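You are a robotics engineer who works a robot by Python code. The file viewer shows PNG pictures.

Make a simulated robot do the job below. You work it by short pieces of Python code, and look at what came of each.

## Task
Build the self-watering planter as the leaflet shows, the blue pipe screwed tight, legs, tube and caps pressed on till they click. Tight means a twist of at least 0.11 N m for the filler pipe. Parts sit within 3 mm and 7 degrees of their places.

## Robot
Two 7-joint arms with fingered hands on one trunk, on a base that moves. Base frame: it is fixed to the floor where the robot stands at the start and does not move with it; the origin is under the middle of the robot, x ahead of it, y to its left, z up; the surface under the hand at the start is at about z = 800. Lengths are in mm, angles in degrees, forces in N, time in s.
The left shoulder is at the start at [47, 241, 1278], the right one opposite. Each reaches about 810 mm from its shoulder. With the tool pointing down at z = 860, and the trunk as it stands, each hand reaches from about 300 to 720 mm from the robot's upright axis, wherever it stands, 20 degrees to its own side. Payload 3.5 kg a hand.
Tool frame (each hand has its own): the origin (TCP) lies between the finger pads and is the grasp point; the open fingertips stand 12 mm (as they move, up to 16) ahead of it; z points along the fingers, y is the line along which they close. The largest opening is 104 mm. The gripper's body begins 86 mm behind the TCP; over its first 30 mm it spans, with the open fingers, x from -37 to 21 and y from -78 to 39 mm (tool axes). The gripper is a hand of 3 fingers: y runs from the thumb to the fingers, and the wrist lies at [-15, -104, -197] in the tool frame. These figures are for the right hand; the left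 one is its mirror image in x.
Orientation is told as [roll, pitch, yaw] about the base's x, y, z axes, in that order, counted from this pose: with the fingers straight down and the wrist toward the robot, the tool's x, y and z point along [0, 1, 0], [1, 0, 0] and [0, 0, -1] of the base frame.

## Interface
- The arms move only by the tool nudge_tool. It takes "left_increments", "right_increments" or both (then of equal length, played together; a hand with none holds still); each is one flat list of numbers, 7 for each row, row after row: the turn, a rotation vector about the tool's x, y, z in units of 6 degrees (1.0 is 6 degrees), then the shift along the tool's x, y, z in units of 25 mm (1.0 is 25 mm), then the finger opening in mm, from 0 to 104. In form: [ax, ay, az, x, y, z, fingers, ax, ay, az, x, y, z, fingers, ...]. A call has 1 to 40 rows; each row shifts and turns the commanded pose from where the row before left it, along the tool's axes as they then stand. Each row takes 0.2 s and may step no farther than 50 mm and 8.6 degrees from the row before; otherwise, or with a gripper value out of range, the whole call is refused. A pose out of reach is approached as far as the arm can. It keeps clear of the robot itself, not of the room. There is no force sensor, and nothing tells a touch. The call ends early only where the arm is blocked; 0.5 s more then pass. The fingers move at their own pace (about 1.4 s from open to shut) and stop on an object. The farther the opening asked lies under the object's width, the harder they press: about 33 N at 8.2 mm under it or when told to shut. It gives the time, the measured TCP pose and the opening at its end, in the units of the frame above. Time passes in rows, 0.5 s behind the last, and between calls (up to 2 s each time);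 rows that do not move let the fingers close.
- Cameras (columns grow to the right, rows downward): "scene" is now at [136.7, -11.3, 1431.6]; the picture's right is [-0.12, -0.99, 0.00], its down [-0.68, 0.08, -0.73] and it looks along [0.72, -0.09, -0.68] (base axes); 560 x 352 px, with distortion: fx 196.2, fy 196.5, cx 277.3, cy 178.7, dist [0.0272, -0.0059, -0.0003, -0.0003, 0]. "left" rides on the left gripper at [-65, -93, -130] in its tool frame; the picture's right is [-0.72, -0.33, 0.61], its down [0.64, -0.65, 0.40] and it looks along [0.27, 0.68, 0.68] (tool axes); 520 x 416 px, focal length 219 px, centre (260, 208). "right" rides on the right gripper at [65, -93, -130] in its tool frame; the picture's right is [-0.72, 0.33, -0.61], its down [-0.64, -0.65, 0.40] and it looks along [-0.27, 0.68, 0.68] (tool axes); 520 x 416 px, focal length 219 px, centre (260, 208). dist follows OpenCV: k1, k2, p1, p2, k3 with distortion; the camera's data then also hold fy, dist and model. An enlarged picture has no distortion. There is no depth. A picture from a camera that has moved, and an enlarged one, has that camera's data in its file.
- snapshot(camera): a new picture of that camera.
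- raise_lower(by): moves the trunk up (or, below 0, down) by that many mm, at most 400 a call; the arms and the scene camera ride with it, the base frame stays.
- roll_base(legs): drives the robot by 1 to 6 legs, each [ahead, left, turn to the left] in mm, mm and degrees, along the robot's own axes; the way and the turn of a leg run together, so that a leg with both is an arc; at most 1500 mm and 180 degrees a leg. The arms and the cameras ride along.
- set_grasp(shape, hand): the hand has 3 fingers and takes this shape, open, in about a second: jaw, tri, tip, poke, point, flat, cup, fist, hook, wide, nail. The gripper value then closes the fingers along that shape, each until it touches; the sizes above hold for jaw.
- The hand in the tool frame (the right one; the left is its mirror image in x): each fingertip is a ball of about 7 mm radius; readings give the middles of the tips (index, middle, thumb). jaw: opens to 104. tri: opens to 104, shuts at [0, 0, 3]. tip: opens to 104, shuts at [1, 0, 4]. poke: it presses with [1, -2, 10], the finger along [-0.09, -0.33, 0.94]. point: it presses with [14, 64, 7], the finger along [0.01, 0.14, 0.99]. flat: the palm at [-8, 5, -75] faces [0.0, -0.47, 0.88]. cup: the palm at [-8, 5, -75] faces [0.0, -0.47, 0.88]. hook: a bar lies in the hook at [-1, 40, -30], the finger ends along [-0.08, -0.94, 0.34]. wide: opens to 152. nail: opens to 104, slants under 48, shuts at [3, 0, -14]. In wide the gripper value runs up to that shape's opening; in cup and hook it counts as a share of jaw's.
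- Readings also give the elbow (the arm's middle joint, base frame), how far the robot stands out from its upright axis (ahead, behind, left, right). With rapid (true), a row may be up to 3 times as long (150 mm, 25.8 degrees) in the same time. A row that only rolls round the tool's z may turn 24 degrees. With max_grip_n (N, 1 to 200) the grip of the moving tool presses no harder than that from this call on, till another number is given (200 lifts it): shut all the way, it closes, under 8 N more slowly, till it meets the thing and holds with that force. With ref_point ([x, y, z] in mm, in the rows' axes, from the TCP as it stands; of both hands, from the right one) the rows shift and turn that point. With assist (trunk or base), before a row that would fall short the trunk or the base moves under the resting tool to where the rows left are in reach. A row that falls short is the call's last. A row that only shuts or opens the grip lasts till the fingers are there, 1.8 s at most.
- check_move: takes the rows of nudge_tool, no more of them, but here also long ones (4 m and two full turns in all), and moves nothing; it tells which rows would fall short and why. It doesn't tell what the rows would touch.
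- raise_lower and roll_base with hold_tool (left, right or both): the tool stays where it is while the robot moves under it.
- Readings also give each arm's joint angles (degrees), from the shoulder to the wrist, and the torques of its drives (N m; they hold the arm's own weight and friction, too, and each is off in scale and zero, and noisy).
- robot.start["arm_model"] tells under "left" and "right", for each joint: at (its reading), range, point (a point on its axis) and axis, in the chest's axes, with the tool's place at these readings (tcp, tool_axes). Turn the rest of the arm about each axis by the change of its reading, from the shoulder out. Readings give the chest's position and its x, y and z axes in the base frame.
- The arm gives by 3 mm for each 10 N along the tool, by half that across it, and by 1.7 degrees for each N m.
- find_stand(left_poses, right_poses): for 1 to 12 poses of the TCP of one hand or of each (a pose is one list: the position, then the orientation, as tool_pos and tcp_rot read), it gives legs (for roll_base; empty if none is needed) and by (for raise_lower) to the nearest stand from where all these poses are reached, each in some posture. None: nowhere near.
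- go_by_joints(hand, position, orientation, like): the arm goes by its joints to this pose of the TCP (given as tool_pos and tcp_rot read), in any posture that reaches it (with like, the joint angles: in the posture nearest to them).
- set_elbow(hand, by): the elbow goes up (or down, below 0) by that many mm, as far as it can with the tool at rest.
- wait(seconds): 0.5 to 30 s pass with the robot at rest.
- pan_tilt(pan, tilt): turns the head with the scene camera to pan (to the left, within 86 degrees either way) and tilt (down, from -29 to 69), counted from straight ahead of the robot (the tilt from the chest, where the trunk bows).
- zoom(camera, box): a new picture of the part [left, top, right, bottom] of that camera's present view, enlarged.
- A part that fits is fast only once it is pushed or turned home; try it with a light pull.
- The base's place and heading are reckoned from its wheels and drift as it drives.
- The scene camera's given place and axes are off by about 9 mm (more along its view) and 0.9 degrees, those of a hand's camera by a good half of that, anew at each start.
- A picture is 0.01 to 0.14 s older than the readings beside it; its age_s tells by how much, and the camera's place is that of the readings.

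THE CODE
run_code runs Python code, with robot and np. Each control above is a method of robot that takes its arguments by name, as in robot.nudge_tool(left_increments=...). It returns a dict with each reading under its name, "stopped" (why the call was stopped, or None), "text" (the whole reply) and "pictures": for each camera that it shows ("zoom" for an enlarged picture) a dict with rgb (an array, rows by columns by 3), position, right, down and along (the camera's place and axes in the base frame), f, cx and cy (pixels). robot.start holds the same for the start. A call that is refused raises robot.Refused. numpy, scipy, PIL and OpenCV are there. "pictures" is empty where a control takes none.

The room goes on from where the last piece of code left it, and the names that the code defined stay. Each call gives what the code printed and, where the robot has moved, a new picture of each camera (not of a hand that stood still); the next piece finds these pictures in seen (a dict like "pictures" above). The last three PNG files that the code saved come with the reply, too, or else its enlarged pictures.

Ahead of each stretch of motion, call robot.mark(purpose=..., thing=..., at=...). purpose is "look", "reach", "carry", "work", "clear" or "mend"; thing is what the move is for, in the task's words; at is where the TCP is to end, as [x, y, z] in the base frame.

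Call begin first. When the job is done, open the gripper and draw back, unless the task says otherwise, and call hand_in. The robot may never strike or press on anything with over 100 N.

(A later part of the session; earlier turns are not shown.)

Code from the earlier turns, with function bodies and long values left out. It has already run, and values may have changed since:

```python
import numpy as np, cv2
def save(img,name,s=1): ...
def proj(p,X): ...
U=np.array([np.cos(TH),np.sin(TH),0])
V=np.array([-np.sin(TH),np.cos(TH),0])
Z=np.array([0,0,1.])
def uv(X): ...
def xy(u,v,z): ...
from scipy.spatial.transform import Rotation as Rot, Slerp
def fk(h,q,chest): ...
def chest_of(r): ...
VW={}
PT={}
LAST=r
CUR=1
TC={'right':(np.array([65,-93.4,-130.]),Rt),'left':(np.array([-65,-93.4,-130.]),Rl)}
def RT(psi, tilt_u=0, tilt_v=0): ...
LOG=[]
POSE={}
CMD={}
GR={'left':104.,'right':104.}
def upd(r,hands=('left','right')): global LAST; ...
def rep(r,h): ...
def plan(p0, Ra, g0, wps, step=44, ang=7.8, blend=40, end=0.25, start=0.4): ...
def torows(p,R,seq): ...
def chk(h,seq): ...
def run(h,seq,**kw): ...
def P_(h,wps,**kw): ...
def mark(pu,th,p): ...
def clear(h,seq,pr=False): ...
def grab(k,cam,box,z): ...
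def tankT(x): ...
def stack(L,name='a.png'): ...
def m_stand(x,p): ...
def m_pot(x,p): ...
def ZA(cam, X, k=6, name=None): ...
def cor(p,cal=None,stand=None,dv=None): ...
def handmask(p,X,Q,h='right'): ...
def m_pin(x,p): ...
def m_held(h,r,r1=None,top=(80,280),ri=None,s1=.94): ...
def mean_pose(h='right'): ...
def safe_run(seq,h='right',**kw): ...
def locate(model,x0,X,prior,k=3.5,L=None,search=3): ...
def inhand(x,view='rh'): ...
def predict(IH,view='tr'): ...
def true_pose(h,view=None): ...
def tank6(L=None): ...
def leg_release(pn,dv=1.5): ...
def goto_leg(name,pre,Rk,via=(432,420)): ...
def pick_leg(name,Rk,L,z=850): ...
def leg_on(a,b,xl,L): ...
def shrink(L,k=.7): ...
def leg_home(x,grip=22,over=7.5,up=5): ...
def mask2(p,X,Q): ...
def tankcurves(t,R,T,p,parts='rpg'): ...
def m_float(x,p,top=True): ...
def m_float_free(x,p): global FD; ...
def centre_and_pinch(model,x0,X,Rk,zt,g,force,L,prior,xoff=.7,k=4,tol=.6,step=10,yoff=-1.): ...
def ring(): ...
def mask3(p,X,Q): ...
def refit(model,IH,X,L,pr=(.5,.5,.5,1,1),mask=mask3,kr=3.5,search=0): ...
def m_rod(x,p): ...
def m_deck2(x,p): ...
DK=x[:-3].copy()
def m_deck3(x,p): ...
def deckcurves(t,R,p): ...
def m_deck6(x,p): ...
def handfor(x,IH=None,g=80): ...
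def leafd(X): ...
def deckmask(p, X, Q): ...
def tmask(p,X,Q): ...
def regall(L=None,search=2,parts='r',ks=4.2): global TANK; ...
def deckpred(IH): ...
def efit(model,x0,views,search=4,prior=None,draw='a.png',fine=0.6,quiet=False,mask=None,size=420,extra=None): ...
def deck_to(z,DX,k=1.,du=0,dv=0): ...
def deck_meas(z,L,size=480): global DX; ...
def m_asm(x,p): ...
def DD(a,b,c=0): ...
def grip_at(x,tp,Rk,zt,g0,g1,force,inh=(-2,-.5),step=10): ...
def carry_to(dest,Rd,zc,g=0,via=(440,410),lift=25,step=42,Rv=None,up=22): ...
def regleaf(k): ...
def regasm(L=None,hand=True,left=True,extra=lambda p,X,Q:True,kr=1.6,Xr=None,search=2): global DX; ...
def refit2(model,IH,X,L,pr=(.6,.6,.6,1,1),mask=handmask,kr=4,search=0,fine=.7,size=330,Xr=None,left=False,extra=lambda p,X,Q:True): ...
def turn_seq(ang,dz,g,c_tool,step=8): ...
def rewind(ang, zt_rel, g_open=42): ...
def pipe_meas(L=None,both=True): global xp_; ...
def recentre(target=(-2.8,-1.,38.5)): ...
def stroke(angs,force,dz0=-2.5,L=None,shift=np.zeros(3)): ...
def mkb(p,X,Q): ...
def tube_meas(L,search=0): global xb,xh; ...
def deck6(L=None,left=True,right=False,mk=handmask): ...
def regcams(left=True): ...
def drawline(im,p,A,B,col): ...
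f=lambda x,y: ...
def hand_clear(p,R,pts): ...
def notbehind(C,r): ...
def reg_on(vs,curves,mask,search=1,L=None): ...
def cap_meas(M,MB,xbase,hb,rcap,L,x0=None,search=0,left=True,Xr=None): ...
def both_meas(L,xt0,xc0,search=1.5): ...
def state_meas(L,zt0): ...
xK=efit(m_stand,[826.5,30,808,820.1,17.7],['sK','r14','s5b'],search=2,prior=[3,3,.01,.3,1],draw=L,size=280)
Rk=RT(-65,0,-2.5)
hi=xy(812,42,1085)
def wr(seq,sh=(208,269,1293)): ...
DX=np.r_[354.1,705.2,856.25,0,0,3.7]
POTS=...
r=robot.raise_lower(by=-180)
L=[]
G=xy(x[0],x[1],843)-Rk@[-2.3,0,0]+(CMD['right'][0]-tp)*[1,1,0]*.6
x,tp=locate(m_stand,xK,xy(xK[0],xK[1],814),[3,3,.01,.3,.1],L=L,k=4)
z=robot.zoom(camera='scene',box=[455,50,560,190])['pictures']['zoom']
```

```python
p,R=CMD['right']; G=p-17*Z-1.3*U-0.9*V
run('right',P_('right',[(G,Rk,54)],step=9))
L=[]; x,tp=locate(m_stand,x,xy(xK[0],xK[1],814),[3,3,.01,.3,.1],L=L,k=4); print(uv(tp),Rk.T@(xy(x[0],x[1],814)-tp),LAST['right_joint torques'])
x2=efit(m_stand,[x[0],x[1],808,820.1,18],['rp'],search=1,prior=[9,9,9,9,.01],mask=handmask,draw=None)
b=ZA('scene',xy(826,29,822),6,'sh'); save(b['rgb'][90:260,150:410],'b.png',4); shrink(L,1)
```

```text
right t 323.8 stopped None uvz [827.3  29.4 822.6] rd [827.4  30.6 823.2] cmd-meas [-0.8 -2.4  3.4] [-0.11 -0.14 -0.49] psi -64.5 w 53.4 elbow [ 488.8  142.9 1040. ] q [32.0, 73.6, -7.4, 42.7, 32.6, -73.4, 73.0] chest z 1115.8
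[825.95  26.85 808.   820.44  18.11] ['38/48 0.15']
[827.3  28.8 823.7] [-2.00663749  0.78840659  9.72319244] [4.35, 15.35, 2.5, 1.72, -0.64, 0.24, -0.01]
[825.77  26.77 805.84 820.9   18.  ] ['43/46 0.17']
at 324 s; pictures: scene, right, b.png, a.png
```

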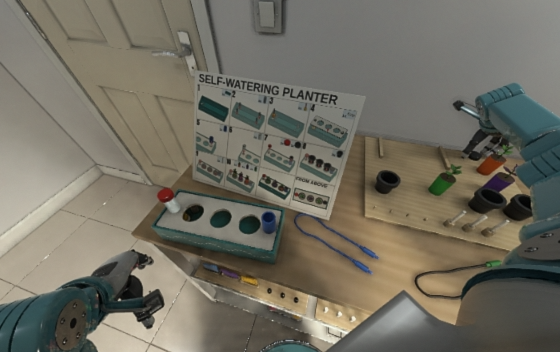

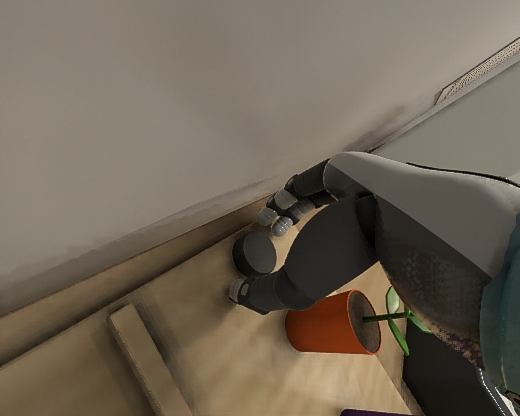

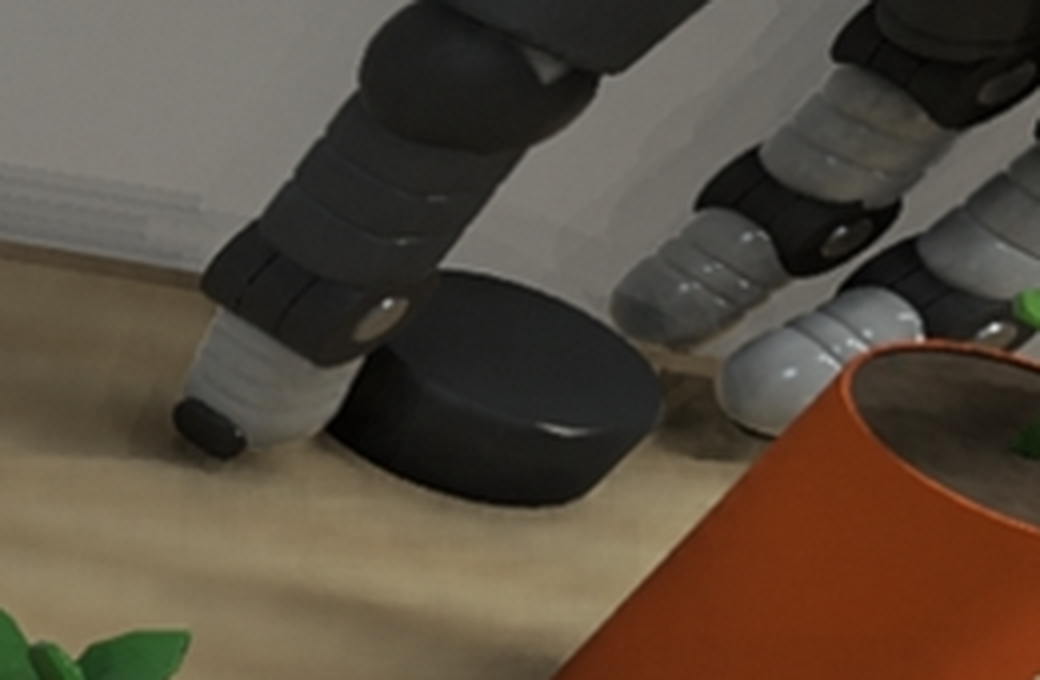

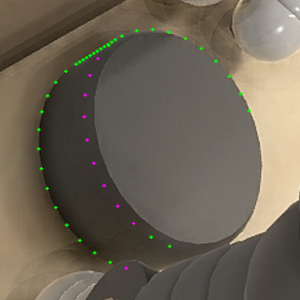

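```python
p,R=CMD['right']; G=p-1.5*Z
run('right',[(G,R,54),(G,R,15)],max_grip_n=24); print(LAST['right_fingertips'])
MK=m_held(12.2,17.9,top=(60,300))
L=[]; xk,tp=locate(MK,[x[0],x[1],808,0,0],xy(x[0],x[1],814),[4,4,.3,2,2],L=L,k=4,search=4); ih=POSE['right'][1].T@(xy(*xk[:3])-tp); print(ih); shrink(L,1.4)
```

```text
right t 325.3 stopped None uvz [826.   29.1 822.1] rd [827.8  28.8 821.4] cmd-meas [ 0.5 -2.1  2.4] [-0.11 -0.18 -0.43] psi -64.6 w 27.7 elbow [ 489.   146.1 1037. ] q [32.2, 73.5, -7.5, 42.6, 32.5, -73.3, 73.0] chest z 1115.8
[[6.4, 20.8, 3.9], [-11.9, 21.2, 2.6], [0.6, -21.9, 3.1]]
[825.93  25.09 808.02   0.32   0.82] ['30/31 0.13']
[-2.38715593  1.86408837 14.67219588]
at 325 s; pictures: scene, right, a.png
```

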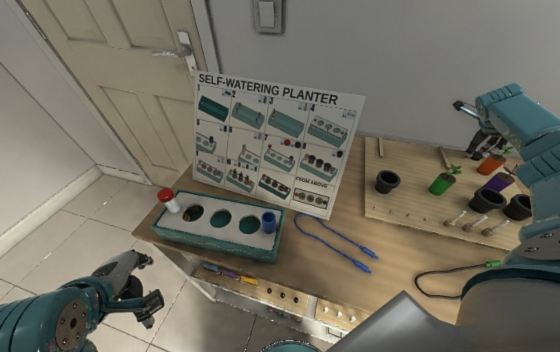

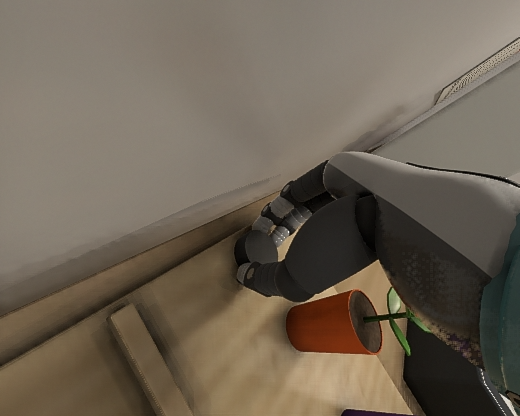

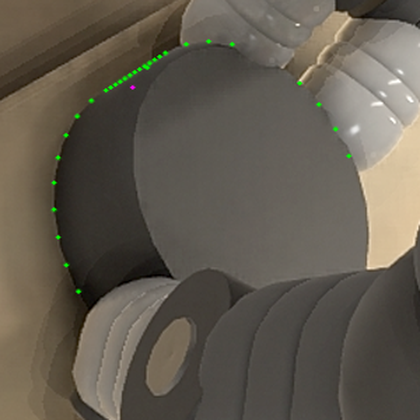

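```python
p,R=CMD['right']; up=xy(810,50,875)
mark('carry','black cap',up)
safe_run(P_('right',[(p+22*Z,R,15),(up,R,15)],step=20,blend=[8],start=.3)); print(LAST['right_fingertips'])
t=mean_pose(); Bt=t+POSE['right'][1]@np.array([-2.4,.6,13.2])
L=[]; xk,tp=locate(MK,[*uv(Bt),0,0],Bt+6*Z,[1,1,1,2,2],L=L,k=4,search=2); ih=POSE['right'][1].T@(xy(*xk[:3])-tp); print(ih); shrink(L,1.4)
```

```text
right t 326.9 stopped None uvz [811.   50.8 871.8] rd [811.8  53.1 871.7] cmd-meas [-1.  -0.8  3.2] [-0.03 -0.12 -0.42] psi -64.6 w 25.6 elbow [ 472.6  108.9 1073.3] q [4.6, 82.4, 10.9, 59.7, 43.0, -81.7, 81.3] chest z 1115.8
[[7.6, 20.1, 3.8], [-11.4, 20.2, 4.3], [0.6, -21.9, 3.1]]
[809.57  49.38 859.26   0.62   0.19] ['29/31 0.15']
[-2.08367624  0.41939066 13.49815754]
at 327 s; pictures: scene, right, a.png
```

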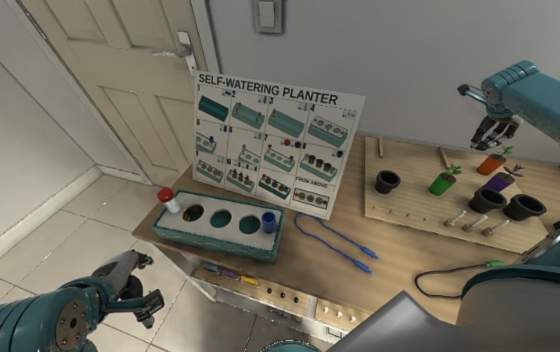

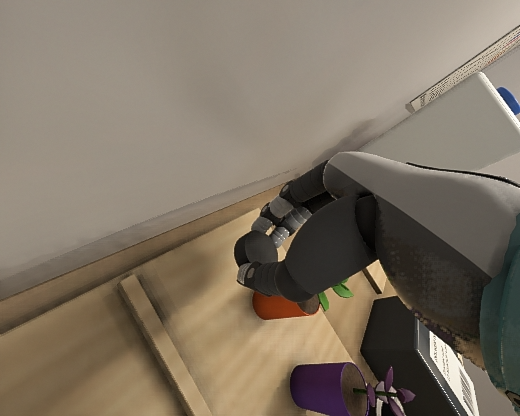

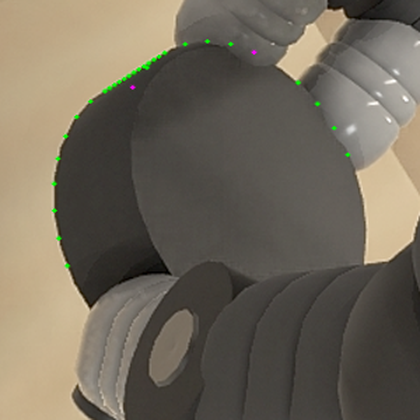

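```python
mark('carry','black cap',up+180*Z)
r=robot.raise_lower(by=180); print(r['stopped']); CMD['right']=(up+180*Z,Rk)
upd(r); print(uv(POSE['right'][0]),uv(np.array(r['right_tool_pos'])),r['right_tcp_rot'],uv(POSE['left'][0]),r['left_tcp_rot'],r['chest position'],r['right_joint angles'],r['right_fingertips'])
SCN=robot.snapshot(camera='scene')['pictures']['scene']
L=[]; regasm(L,hand=False); B2=DD(0,DK[11],0); c=uv(B2); print(c)
Rd=RT(110,0,-2.5); dest=B2+(44.5+15)*Z-Rd@ih+3*U
w=[(xy(650,160,990),RT(0,0,-2.5),15),(xy(448,360,945),RT(75,0,-2.5),15),(dest+14*Z,Rd,15),(dest,Rd,15)]
seq=P_('right',w,blend=[60,80,12],step=44,ang=8.3); clear('right',seq); print(wr(seq)); r=chk('right',seq); stack(L)
```

```text
None
[ 810.1   51.4 1051.2] [ 812.4   53.5 1051.5] [0.3, -2.3, -100.6] [ 187.1  781.9 1002.2] [0.0, 4.5, 8.9] [269.8, 330.2, 1294.0] [40.3, 65.4, -0.4, 45.9, 12.0, -85.7, 67.4] [[7.6, 20.1, 3.8], [-11.4, 20.2, 4.3], [0.6, -21.9, 3.1]]
tank/deck [353.03 703.96   3.76 353.81 705.35   3.73] moved [-0.02  0.03  0.01  0.   -0.    0.02]
[361.4 589.6 856.2]
min leaflet dist finger,thumb,knuckle,cam,wrist [ 92 106 100 227 192]
[543, 519, 490, 462, 437, 415, 396, 379, 363, 348, 334, 321, 310, 300, 292, 285, 278, 273, 272, 278, 289, 307, 325, 340, 346]
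25 rows: every row is in reach
at 330 s; pictures: scene, right, left, a.png
```

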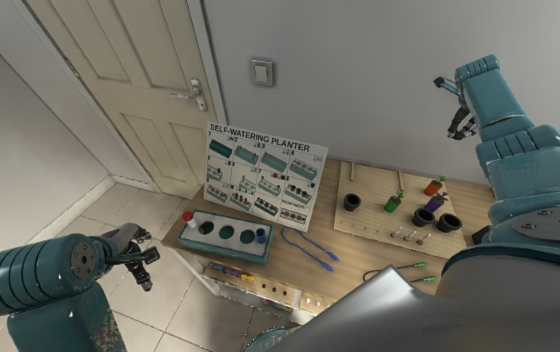

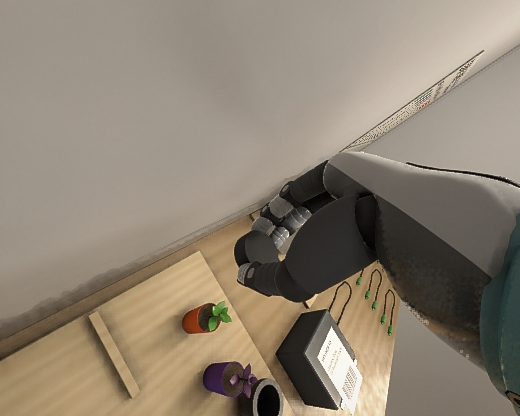

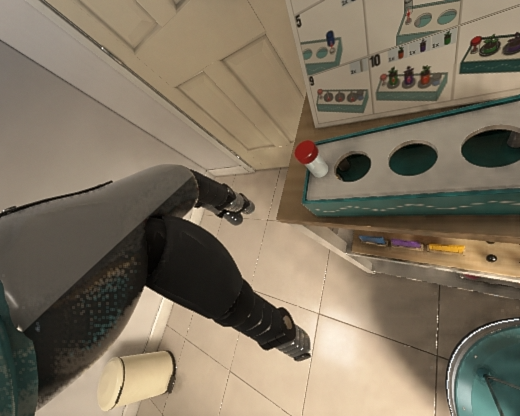

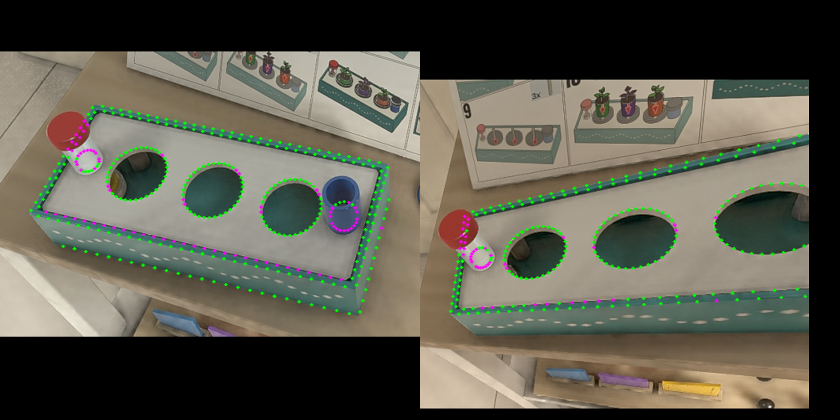

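```python
mark('carry','black cap',dest); run('right',seq); print(LAST['right_fingertips'])
L=[]; regasm(None,Xr=B2+30*V); B2=DD(0,DK[11],0); c=uv(B2)
t,Rm=true_pose('right','tr'); Bt=t+Rm@ih; IH=(ih,Rm.T@Z)
xpb=np.array([c[0]+.15,c[1]+.25,856.4,0,0]); print(xpb)
MPB=m_held(44.5,14.75,ri=11.65)
xk=cap_meas(MK,MPB,xpb,44.5,17.9,L,x0=np.r_[uv(Bt),0,0],search=2,left=False,Xr=B2+30*V); stack(L)
```

```text
right t 335.1 stopped None uvz [360.4 587.1 927.8] rd [361.  587.9 928.7] cmd-meas [2.3 0.9 1.4] [-0.16  0.06 -0.17] psi 110.2 w 25.0 elbow [ 386.7  215.  1055. ] q [18.6, 35.6, -31.1, 118.7, 54.9, -71.4, -22.3] chest z 1293.5
[[6.6, 19.8, 3.7], [-11.4, 20.2, 4.3], [0.6, -21.9, 3.1]]
tank/deck [353.01 704.08   3.73 353.81 705.39   3.71] moved [-0.02  0.12 -0.04  0.    0.03 -0.01]
hand cam offset [ 0.24 -1.32  0.45]
[361.45 589.85 856.4    0.     0.  ]
tank/deck [353.01 704.07   3.74 353.84 705.38   3.7 ] moved [ 0.   -0.02  0.01  0.03 -0.   -0.01]
hand cam offset [ 0.24 -1.24  0.42]
  shift right [-0.72  0.23]  shift scene [ 0.16 -0.21]
[362.79 589.24 913.15   0.64  -0.06] ['27/29 0.14', '21/23 0.18']
 pred [362.3 587.5 914.8   0.    0. ] err [ 1.34 -0.61] bottom over top 12.25 inhand [-3.16  1.76 15.22]
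at 335 s; pictures: scene, right, a.png
```

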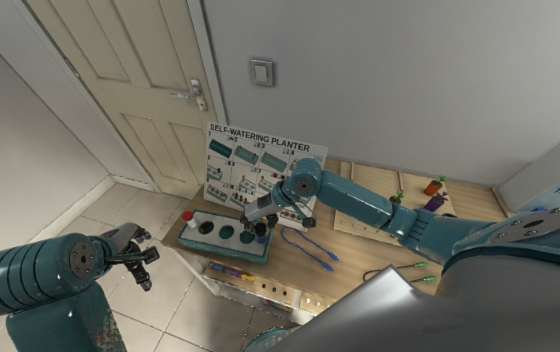

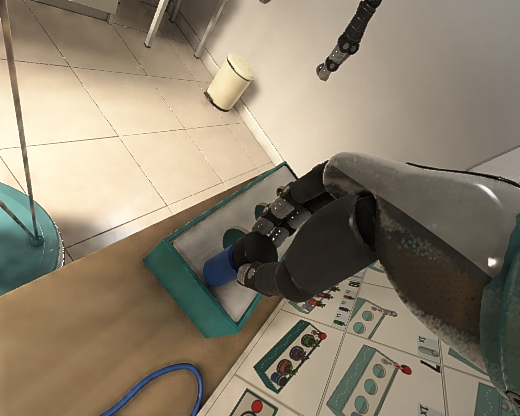

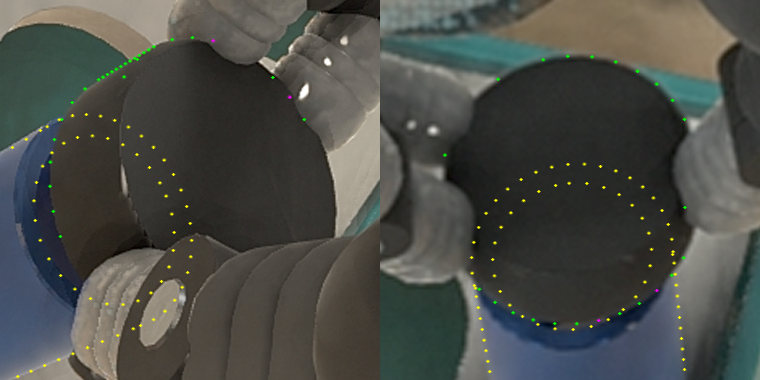

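```python
def capfit2(MB,xbase,hb,L,x0,yexp,rc=17.8,Xr=None,reg=True,zfix=None):
    if reg: regasm(None,Xr=Xr)
    Bt=xy(*x0[:3]); C=xy(xbase[0],xbase[1],xbase[2]+hb*.72)
    vs=[ZA('right',C,4,'rh'),ZA('scene',C,6,'sh')]
    nb=notbehind(([Bt],[Bt+12.2*Z]),[rc+1.2]); v0=vs[0]['position'].copy()
    vs=reg_on(vs,lambda p:MB(xbase,p),lambda p,X,Q:handmask(p,X,Q)&nb(p,X,Q))
    t,Rm=true_pose('right','tr'); t=t+vs[0]['position']-v0
    out=[]
    for r_ in (17.6,17.75,17.9):
        x=efit(m_held(12.2,r_,top=(60,300)),x0 if zfix is None else np.r_[x0[:2],zfix,x0[3:]],vs,search=1.2,prior=[4,4,4 if zfix is None else .01,1,1],mask=handmask,draw=L if r_==17.75 else None,size=380,extra=lambda p:MB(xbase,p),quiet=True)
        print(r_,x.round(2),'err',(x[:2]-xbase[:2]).round(2),'over',round(x[2]-xbase[2]-hb,2),'inhand',(Rm.T@(xy(*x[:3])-t)).round(2)); out.append(x)
    return out
L=[]; o_=capfit2(MPB,xpb,44.5,L,xk,-.25,reg=False); stack(L)
```

```text
shift right [-0.71  0.23]  shift scene [ 0.14 -0.21]
17.6 [362.55 588.95 913.75   0.16  -0.73] err [ 1.1 -0.9] over 12.85 inhand [-2.47  1.23 15.15]
17.75 [362.68 589.14 913.42   0.41  -0.66] err [ 1.23 -0.71] over 12.52 inhand [-2.66  1.35 15.48]
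17.9 [362.8  589.32 913.05   0.78  -0.34] err [ 1.35 -0.53] over 12.15 inhand [-2.83  1.45 15.86]
at 335 s; pictures: a.png
```

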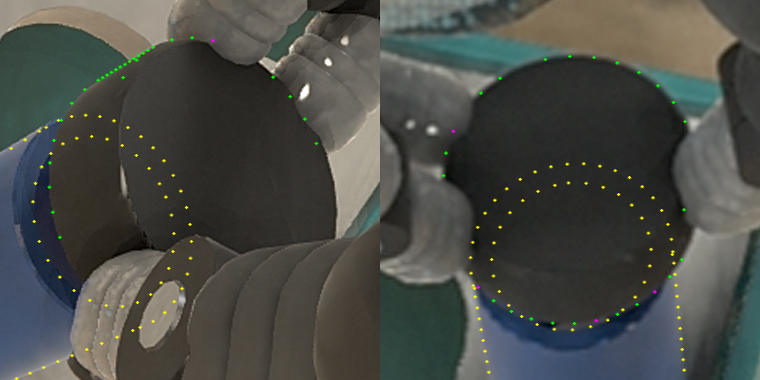

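```python
xk=o_[1]; p,R=CMD['right']; e=(xpb[0]-xk[0])*U+(xpb[1]-xk[1])*V
run('right',P_('right',[(p+e-6*Z,R,15),(p+e-10.5*Z,R,15)],step=7,blend=[1]))
L=[]; o_=capfit2(MPB,xpb,44.5,L,np.r_[xpb[:2],902.9,0,0],-.25,Xr=B2+30*V); stack(L); print(LAST['right_joint torques'])
```

```text
right t 336.9 stopped None uvz [359.9 587.8 917.8] rd [359.1 588.1 917.7] cmd-meas [1.6 0.9 0.9] [-0.11  0.03 -0.12] psi 110.1 w 25.0 elbow [ 383.5  215.5 1052.7] q [17.7, 35.4, -31.5, 117.6, 54.3, -70.0, -23.2] chest z 1293.5
tank/deck [353.01 704.04   3.75 353.83 705.36   3.72] moved [-0.   -0.03  0.01 -0.01 -0.02  0.02]
hand cam offset [-0.16 -1.27  0.48]
  shift right [-0.29 -0.23]  shift scene [ 0.1  -0.19]
17.6 [361.86 588.89 903.74  -0.6   -0.68] err [ 0.41 -0.96] over 2.84 inhand [-2.48  0.91 14.72]
17.75 [361.98 589.02 903.47  -0.19  -0.42] err [ 0.53 -0.83] over 2.57 inhand [-2.63  0.97 15.  ]
17.9 [362.1  589.14 903.39  -0.14  -0.27] err [ 0.65 -0.71] over 2.49 inhand [-2.78  1.05 15.09]
[6.6, 3.75, 2.76, 3.94, 0.29, 0.43, -0.05]
at 337 s; pictures: scene, right, a.png
```

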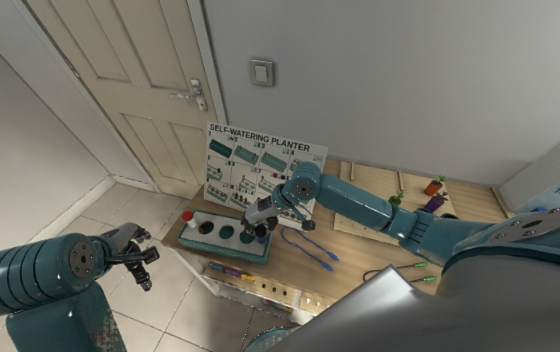

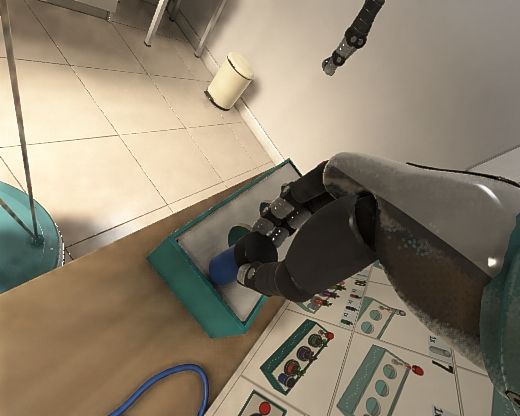

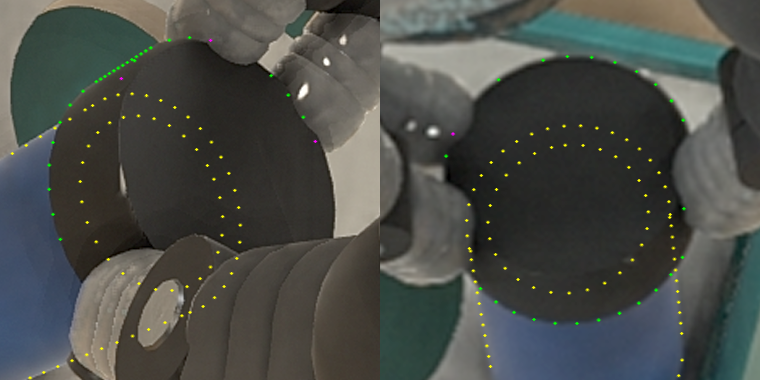

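```python
xk=o_[1]; p,R=CMD['right']; e=-0.6*U+1.05*V
mark('work','black cap',p-20*Z)
run('right',[(p+e-.7*Z,R,15),(p+e-2.5*Z,R,15),(p+e-5.5*Z,R,15)])
L=[]; o_=capfit2(MPB,xpb,44.5,L,np.r_[xpb[:2],899,0,0],-.25,Xr=B2+30*V); stack(L); print(LAST['right_joint torques'])
```

```text
right t 337.8 stopped None uvz [358.  588.9 914.8] rd [359.1 589.7 915.8] cmd-meas [ 2.9  0.8 -1.6] [-0.25  0.09 -0.17] psi 110.2 w 25.1 elbow [ 380.4  216.2 1053.6] q [17.7, 35.0, -31.9, 117.1, 53.9, -69.5, -23.5] chest z 1294.9
tank/deck [353.02 704.06   3.74 353.84 705.34   3.69] moved [ 0.01  0.02 -0.    0.01 -0.03 -0.03]
hand cam offset [0.48 0.16 1.03]
  shift right [-0.07 -0.37]  shift scene [ 0.15 -0.14]
17.6 [360.61 590.97 901.96  -0.21   0.15] err [-0.84  1.12] over 1.06 inhand [-2.3   0.59 13.84]
17.75 [360.69 591.12 901.92   0.12  -0.05] err [-0.76  1.27] over 1.02 inhand [-2.43  0.7  13.88]
17.9 [360.81 591.33 901.78   0.2   -0.06] err [-0.64  1.48] over 0.88 inhand [-2.62  0.85 14.03]
[3.75, 4.36, 1.25, 2.49, -0.15, -0.13, -0.04]
at 338 s; pictures: scene, a.png
```

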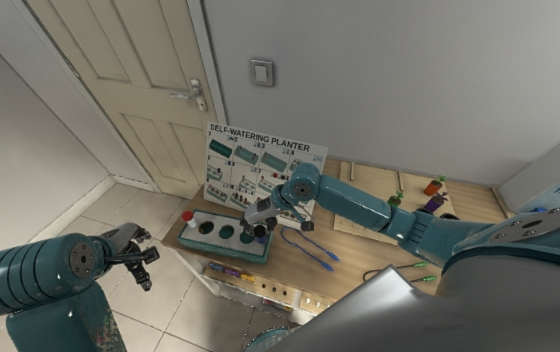

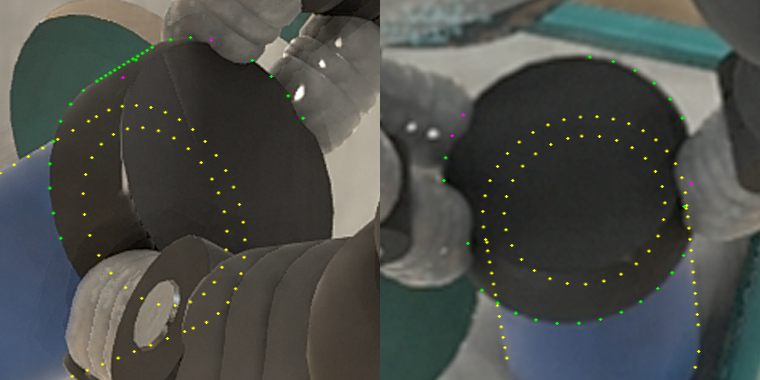

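```python
p,R=CMD['right']; e=0.15*U-1.35*V
run('right',[(p+2.4*Z+.3*e,R,15),(p+2.2*Z+e,R,15),(p+1.2*Z+e,R,15),(p-.3*Z+e,R,15)])
L=[]; o_=capfit2(MPB,xpb,44.5,L,np.r_[xpb[:2],899.5,0,0],-.25,Xr=B2+30*V); stack(L); print(LAST['right_joint torques'])
```

```text
right t 338.8 stopped None uvz [357.4 586.9 912. ] rd [359.3 587.5 911.4] cmd-meas [3.7 1.4 0.9] [-0.05  0.02 -0.18] psi 110.2 w 25.1 elbow [ 379.6  214.1 1051.8] q [17.3, 35.2, -31.9, 117.0, 53.8, -69.2, -23.7] chest z 1294.7
tank/deck [353.01 704.07   3.75 353.79 705.15   3.68] moved [-0.01  0.01  0.   -0.05 -0.19 -0.01]
hand cam offset [1.09 0.15 0.56]
  shift right [-0.2  -0.47]  shift scene [ 0.25 -0.06]
17.6 [360.72 589.05 897.99  -0.23  -0.27] err [-0.73 -0.8 ] over -2.91 inhand [-2.32  0.68 14.53]
17.75 [360.9  589.22 897.76  -0.05  -0.16] err [-0.55 -0.63] over -3.14 inhand [-2.54  0.76 14.77]
17.9 [361.01 589.36 897.67   0.05  -0.24] err [-0.44 -0.49] over -3.23 inhand [-2.7   0.85 14.86]
[5.52, 3.95, 2.31, 4.19, 0.18, 0.51, 0.0]
at 339 s; pictures: scene, right, a.png
```

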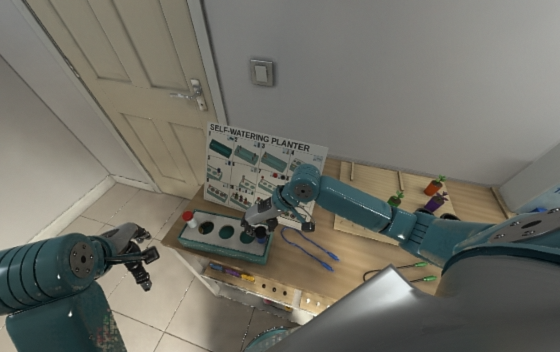

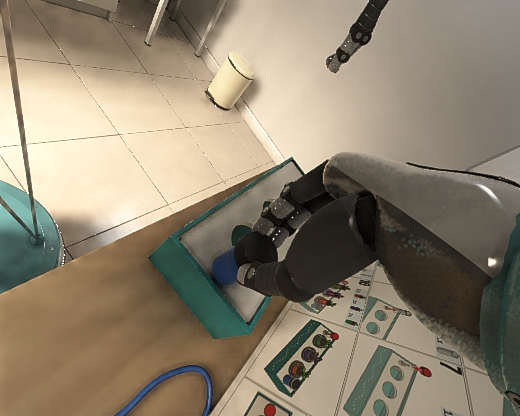

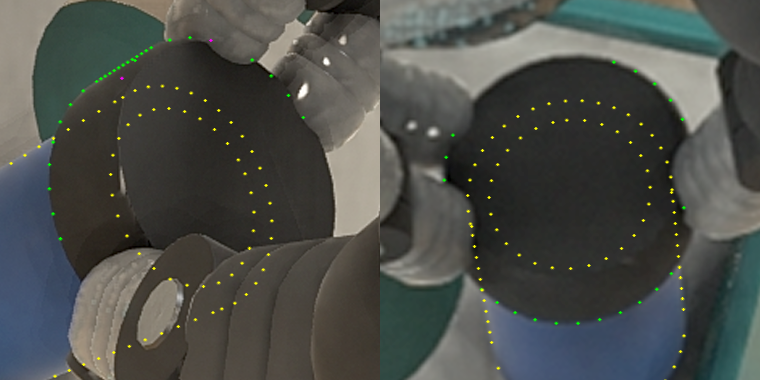

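```python
tq0=np.array(LAST['right_joint torques']); p,R=CMD['right']; pk0=p.copy(); DX1=DX.copy(); e=1.3*U-0.3*V
run('right',[(p-3*Z,R,15),(p-6.5*Z+.2*e,R,15),(p-10.5*Z+.6*e,R,15),(p-14.5*Z+e,R,15)])
def force(tq0,h='right'):
    q=np.array(LAST[h+'_joint angles']); ch=chest_of(LAST); J=[]
    for i in range(7):
        d=np.zeros(7); d[i]=.01; J.append((fk(h,q+d,ch)[0]-fk(h,q-d,ch)[0])/np.radians(.02)/1000)
    F=np.linalg.lstsq(np.array(J),-(np.array(LAST[h+'_joint torques'])-tq0),rcond=None)[0]; return np.array([F@U,F@V,F[2]]).round(1)
print('force on hand',force(tq0),LAST['right_fingertips'])
regcams(); deck6(None)
L=[]; o_=capfit2(MPB,xpb,44.5,L,np.r_[xpb[:2],892.5,0,0],-.25,Xr=B2+30*V); DX=DX1.copy(); stack(L)
```

```text
right t 340.0 stopped None uvz [359.  588.  904.9] rd [360.7 589.4 905.9] cmd-meas [ 3.4  0.1 -6.5] [-0.54  0.12 -0.16] psi 110.2 w 26.3 elbow [ 376.4  212.3 1050.3] q [16.8, 35.1, -32.2, 115.8, 53.7, -67.6, -24.9] chest z 1294.2
force on hand [ 0.3 -3.7 16. ] [[5.9, 18.6, 3.6], [-12.5, 20.2, 3.9], [-0.2, -22.7, 2.3]]
deck6 [353.91 705.4  856.21   0.22  -0.02   3.73] z at left boss, pipe 856.65 855.76
tank/deck [353.   704.1    3.74 353.88 705.42   3.61] moved [-0.01  0.03 -0.01  0.1   0.27 -0.07]
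hand cam offset [-0.28 -0.03  0.45]
  shift right [-0.22 -0.39]  shift scene [ 0.21 -0.1 ]
17.6 [360.83 589.38 893.25   0.04  -0.74] err [-0.62 -0.47] over -7.65 inhand [-1.99  0.16 12.15]
17.75 [361.   589.58 893.01   0.06  -0.57] err [-0.45 -0.27] over -7.89 inhand [-2.22  0.27 12.4 ]
17.9 [361.18 589.78 892.75   0.24  -0.45] err [-0.27 -0.07] over -8.15 inhand [-2.46  0.38 12.67]
at 340 s; pictures: scene, right, a.png
```

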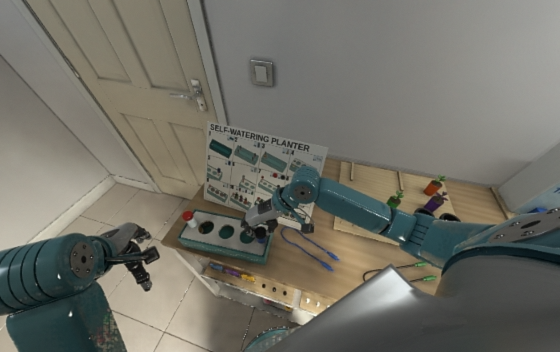

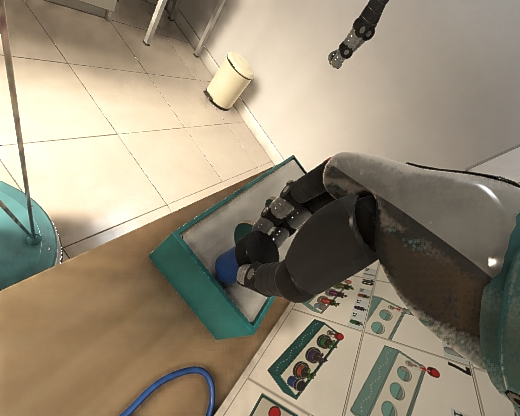

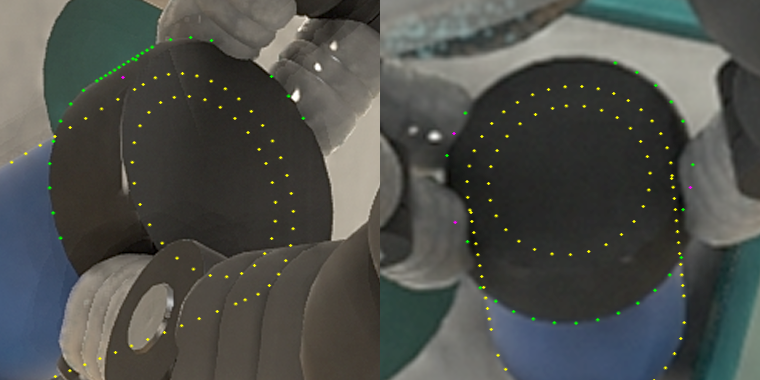

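```python
p,R=CMD['right']
run('right',[(pk0-10.5*Z+.6*e,R,15),(pk0-6.5*Z+.2*e,R,15),(pk0-2.6*Z+.2*e,R,15)])
print('force on hand',force(tq0),LAST['right_fingertips'])
regcams(); L=[]; x6=deck6(L); t,Rq=tankT(x6); Bq=t+Rq@[0,DK[11],0]
vs=[ZA('scene',Bq+30*Z,6,'sh')]
xk=efit(m_held(12.2,17.75,top=(60,300)),[Bq@U,Bq@V,Bq[2]+35.5,0,0],vs,search=1,prior=[.3,.3,4,1,1],mask=handmask,draw=L,size=380); print('cap bottom over deck',xk[2]-Bq[2]); stack(L)
```

```text
right t 341.1 stopped None uvz [359.3 587.6 908.1] rd [358.2 587.1 908.2] cmd-meas [2.1 0.7 2.2] [ 0.01  0.01 -0.15] psi 110.2 w 26.0 elbow [ 378.7  213.6 1050.6] q [17.0, 35.3, -32.2, 116.5, 53.7, -68.6, -24.0] chest z 1294.5
force on hand [-0.5  0.  -2.9] [[5.9, 18.6, 3.6], [-12.5, 20.2, 3.9], [-0.2, -22.7, 2.3]]
deck6 [353.85 703.63 856.78  -0.19   0.01   3.78] z at left boss, pipe 856.41 857.15
[361.44 588.07 893.82   0.07   0.21] ['22/23 0.08']
cap bottom over deck 36.665682586225785
at 341 s; pictures: scene, right, a.png
```

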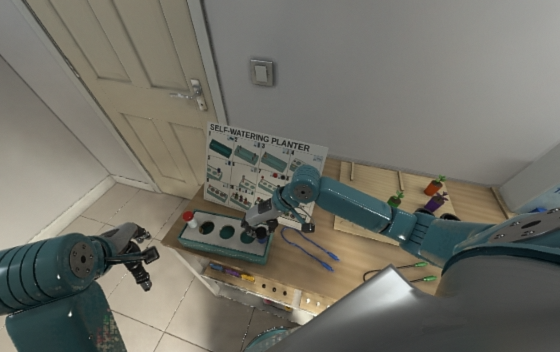

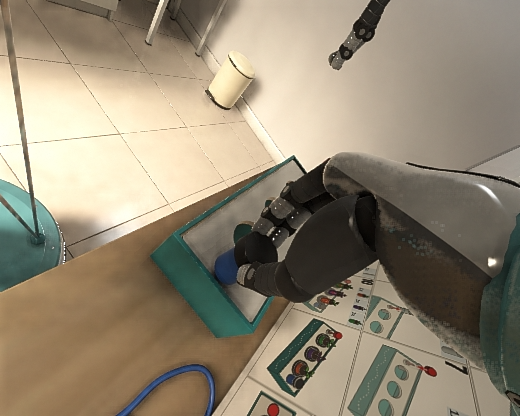

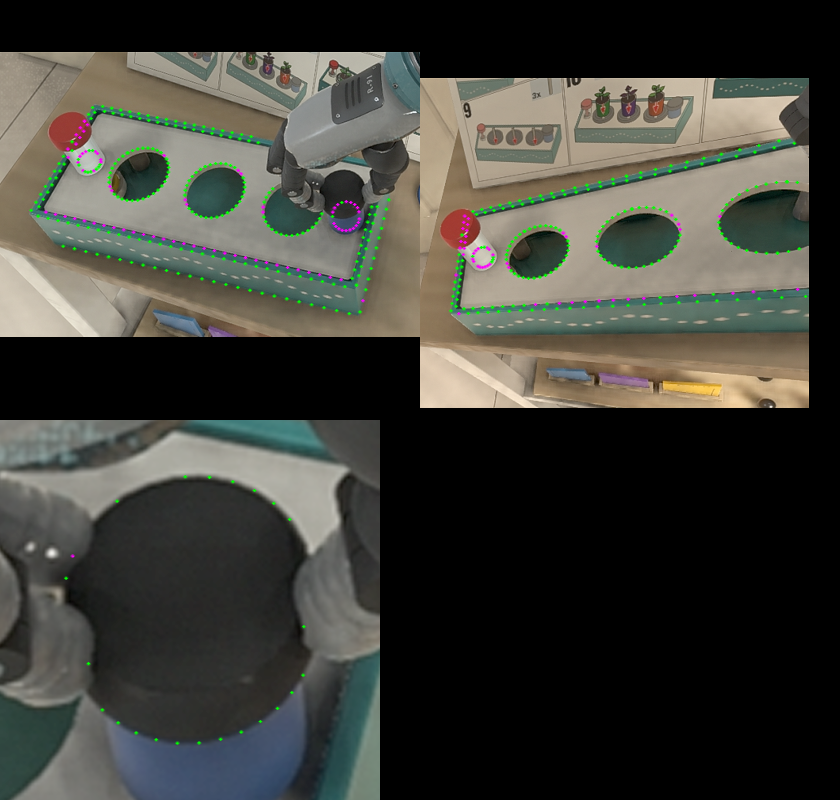

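```python
p,R=CMD['right']
run('right',[(p+2*Z+.3*V,R,15)])
print('force on hand',force(tq0),LAST['right_fingertips'])
regcams(); DX=np.r_[x6[:2],856.25,0,0,x6[5]]; L=[]; x6=deck6(L); t,Rq=tankT(x6); Bq=t+Rq@[0,DK[11],0]
vs=[ZA('scene',Bq+30*Z,6,'sh')]
xk=efit(m_held(12.2,17.75,top=(60,300)),[Bq@U,Bq@V,Bq[2]+35.5,0,0],vs,search=1,prior=[.3,.3,4,1,1],mask=handmask,draw=L,size=380); print('cap bottom over deck',xk[2]-Bq[2])
xq=efit(m_held(44.5,14.75,top=None,s1=.55),[Bq@U,Bq@V,Bq[2],0,0],vs,search=1,prior=[.3,.3,4,1,1],mask=handmask,draw=L,size=380); print('pipe bottom over deck',xq[2]-Bq[2]); stack(L)
```

```text
right t 341.7 stopped None uvz [358.3 585.9 910.7] rd [359.4 587.6 910.8] cmd-meas [3.  2.7 1.6] [ 0.15  0.07 -0.11] psi 110.1 w 25.8 elbow [ 381.4  212.1 1051.3] q [17.3, 35.4, -32.1, 116.9, 53.8, -69.0, -23.7] chest z 1294.6
force on hand [-0.7 -0.6 -2.4] [[5.9, 18.6, 3.6], [-12.5, 20.2, 3.9], [0.6, -22.0, 2.8]]
deck6 [353.95 703.44 858.06  -0.91   0.01   3.68] z at left boss, pipe 856.21 859.9
[361.24 588.14 896.76  -0.11   0.65] ['19/20 0.10']
cap bottom over deck 36.851384548538476
[361.35 587.81 860.98  -0.08   0.23] ['27/33 0.11']
pipe bottom over deck 1.0761264913872992
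at 342 s; pictures: scene, a.png
```

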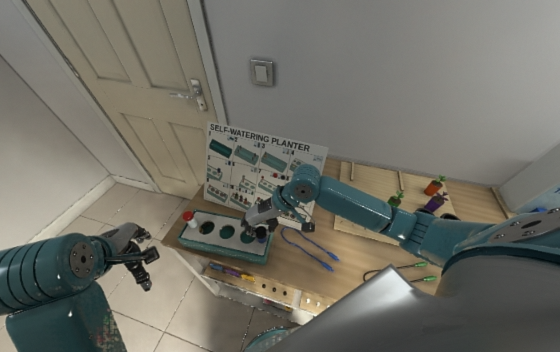

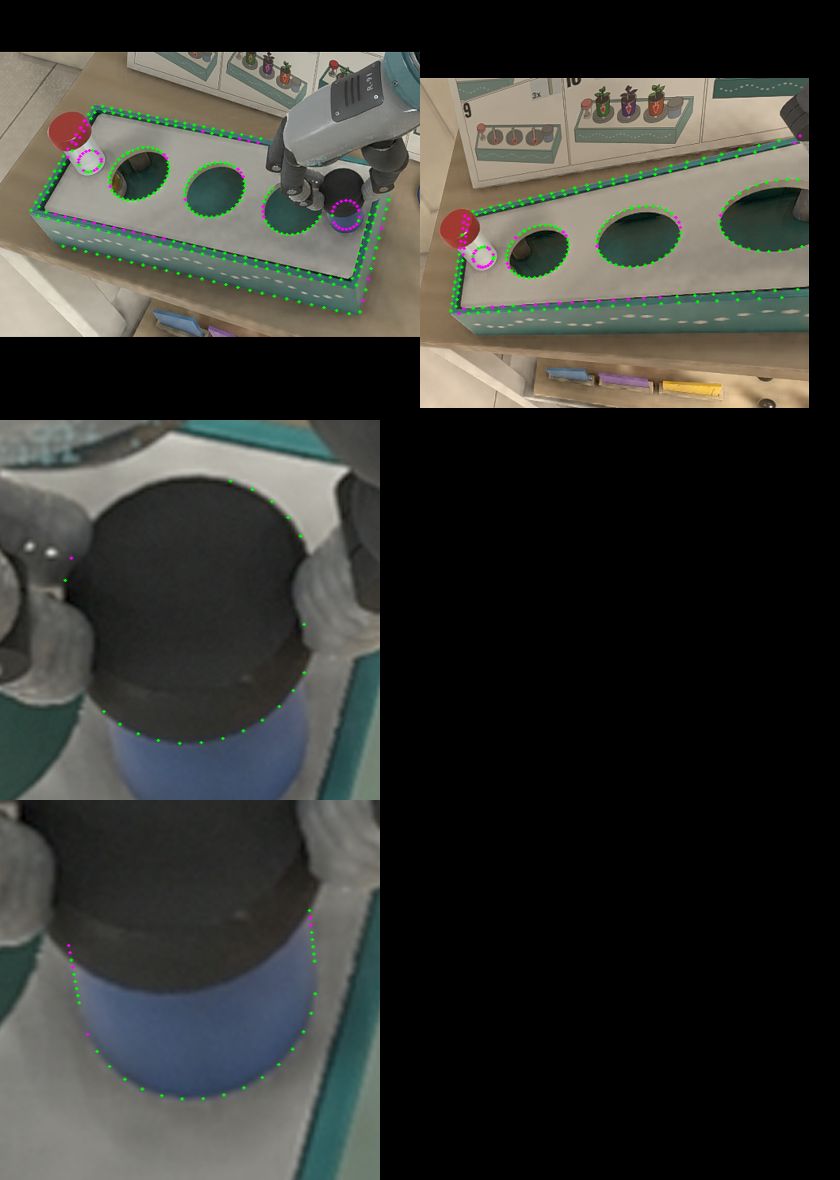

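```python
print('left cmd',CMD.get('left') and uv(CMD['left'][0]),POSE['left'][1].round(3))
def campose(h,t,R):
    Rc=R@TC[h][1]; return dict(position=t+R@TC[h][0],right=Rc[:,0],down=Rc[:,1],along=Rc[:,2],f=218.9,cx=260.,cy=208.,cam=h,stand=CUR)
for (u_,v_,z_,ps) in [(150,900,1003,10),(165,930,1003,0),(170,930,1003,-10),(150,880,1003,20)]:
    Rl=Rot.from_euler('z',ps-45,degrees=True).as_matrix()@POSE['left'][1]; t=xy(u_,v_,z_); cp=cor(campose('left',t,Rl))
    print((u_,v_,ps),'cam',uv(cp['position']).round(),'wrist',uv(t+Rl@[15,-104,-197]).round(),[proj(cp,X).round().tolist() for X in [DD(0,115,50),DD(0,70,12),DD(0,0,12),DD(0,-70,12),DD(0,-116,45),xy(475,878,809),xy(455,459,809),xy(625,867,1064)]])
```

```text
left cmd [ 187.4  782.7 1002.2] [[-0.155  0.985 -0.077]
 [ 0.988  0.154 -0.012]
 [ 0.    -0.078 -0.997]]
(150, 900, 10) cam [  85.  818. 1140.] wrist [  60.  900. 1208.] [[309.0, 125.0], [344.0, 121.0], [388.0, 87.0], [438.0, 47.0], [480.0, -12.0], [283.0, 138.0], [519.0, -34.0], [188.0, -3.0]]
(165, 930, 0) cam [  87.  861. 1140.] wrist [  77.  945. 1208.] [[307.0, 126.0], [339.0, 119.0], [375.0, 83.0], [415.0, 43.0], [445.0, -12.0], [276.0, 148.0], [464.0, -24.0], [170.0, 23.0]]
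(170, 930, -10) cam [  81.  876. 1140.] wrist [  86.  960. 1208.] [[287.0, 138.0], [315.0, 130.0], [343.0, 94.0], [371.0, 57.0], [388.0, 10.0], [258.0, 164.0], [401.0, 2.0], [145.0, 59.0]]
(150, 880, 20) cam [ 100.  788. 1140.] wrist [  62.  864. 1208.] [[321.0, 125.0], [359.0, 123.0], [412.0, 91.0], [478.0, 52.0], [540.0, -12.0], [297.0, 129.0], [603.0, -45.0], [214.0, -35.0]]
at 342 s; pictures: none, as the robot has not moved
```

```python
def run2(seqR,seqL,**kw):
    n=max(len(seqR),len(seqL)); seqR=seqR+[seqR[-1]]*(n-len(seqR)); seqL=seqL+[seqL[-1]]*(n-len(seqL))
    a=dict(right_increments=torows(*CMD['right'],seqR),left_increments=torows(*CMD['left'],seqL))
    c=robot.check_move(**a); assert 'every row' in c['text'],c['text']
    r=robot.nudge_tool(**a,**kw)
    for h,s in(('right',seqR),('left',seqL)): CMD[h]=s[-1][:2]; GR[h]=s[-1][2]
    upd(r); rep(r,'right'); rep(r,'left')
    if r['stopped']: print(r['text'])
p,R=CMD['right']; pd=p-5.2*Z+.4*V
s0=[(p-2.6*Z+.2*V,R,15),(pd,R,15),(pd,R,54)]
Rk=RT(80,0,-2.5); X=POTS[0]; dest=xy(X[0],X[1],880)-Rk@[-2.4,0,0]+1.5*U
w=[(pd+30*Z,R,54),(xy(445,362,935),RT(90),66),(dest+30*Z-10*U,Rk,74),(dest,Rk,74)]
seq=plan(pd,R,54,w,blend=[12,80,20],step=44); clear('right',seq); print(wr(seq),[uv(s[0]).round().tolist() for s in seq])
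CMD['left']=(CMD['left'][0],POSE['left'][1]); GR['left']=104
Rl=Rot.from_euler('z',8-45,degrees=True).as_matrix()@POSE['left'][1]
seqL=P_('left',[(xy(150,900,1003),Rl,104)],step=20,ang=5)
mark('clear','black cap',pd); run('right',s0)
mark('reach','pot',dest); run2(seq,seqL)
```

```text
min leaflet dist finger,thumb,knuckle,cam,wrist [ 64 105  71 220 186]
[349, 332, 315, 303, 295, 294, 305, 328, 359, 394, 422, 440, 447] [[361.0, 589.0, 923.0], [369.0, 569.0, 937.0], [383.0, 531.0, 937.0], [397.0, 493.0, 936.0], [410.0, 456.0, 936.0], [426.0, 418.0, 935.0], [448.0, 384.0, 933.0], [478.0, 359.0, 929.0], [515.0, 343.0, 923.0], [553.0, 332.0, 916.0], [583.0, 324.0, 907.0], [594.0, 323.0, 890.0], [598.0, 323.0, 880.0]]
right t 343.5 stopped None uvz [358.6 587.4 905.3] rd [359.8 588.8 906. ] cmd-meas [2.7 1.6 1.8] [-0.07  0.09 -0.17] psi 110.2 w 53.3 elbow [ 379.1  213.6 1049.1] q [17.0, 35.1, -32.3, 116.0, 53.6, -68.2, -24.3] chest z 1294.6
right t 346.5 stopped None uvz [594.4 325.4 877.3] rd [595.8 325.8 878.7] cmd-meas [ 3.  -2.8  2.7] [ 0.07 -0.15 -0.36] psi 80.4 w 72.5 elbow [ 372.6   59.  1146.1] q [-19.5, 59.6, 11.4, 90.8, 94.1, -50.0, -55.9] chest z 1295.0
left t 346.5 stopped None uvz [ 148.2  900.5 1004.3] rd [ 149.8  899.8 1003.4] cmd-meas [ 1.8 -0.5 -1.3] [ 0.21  0.22 -0.2 ] psi 8.1 w 103.2 elbow [-125.7  773.9 1037.7] q [23.7, 21.6, -1.0, 115.3, 41.3, -101.7, -17.3] chest z 1295.0
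at 346 s; pictures: scene, right, left
```

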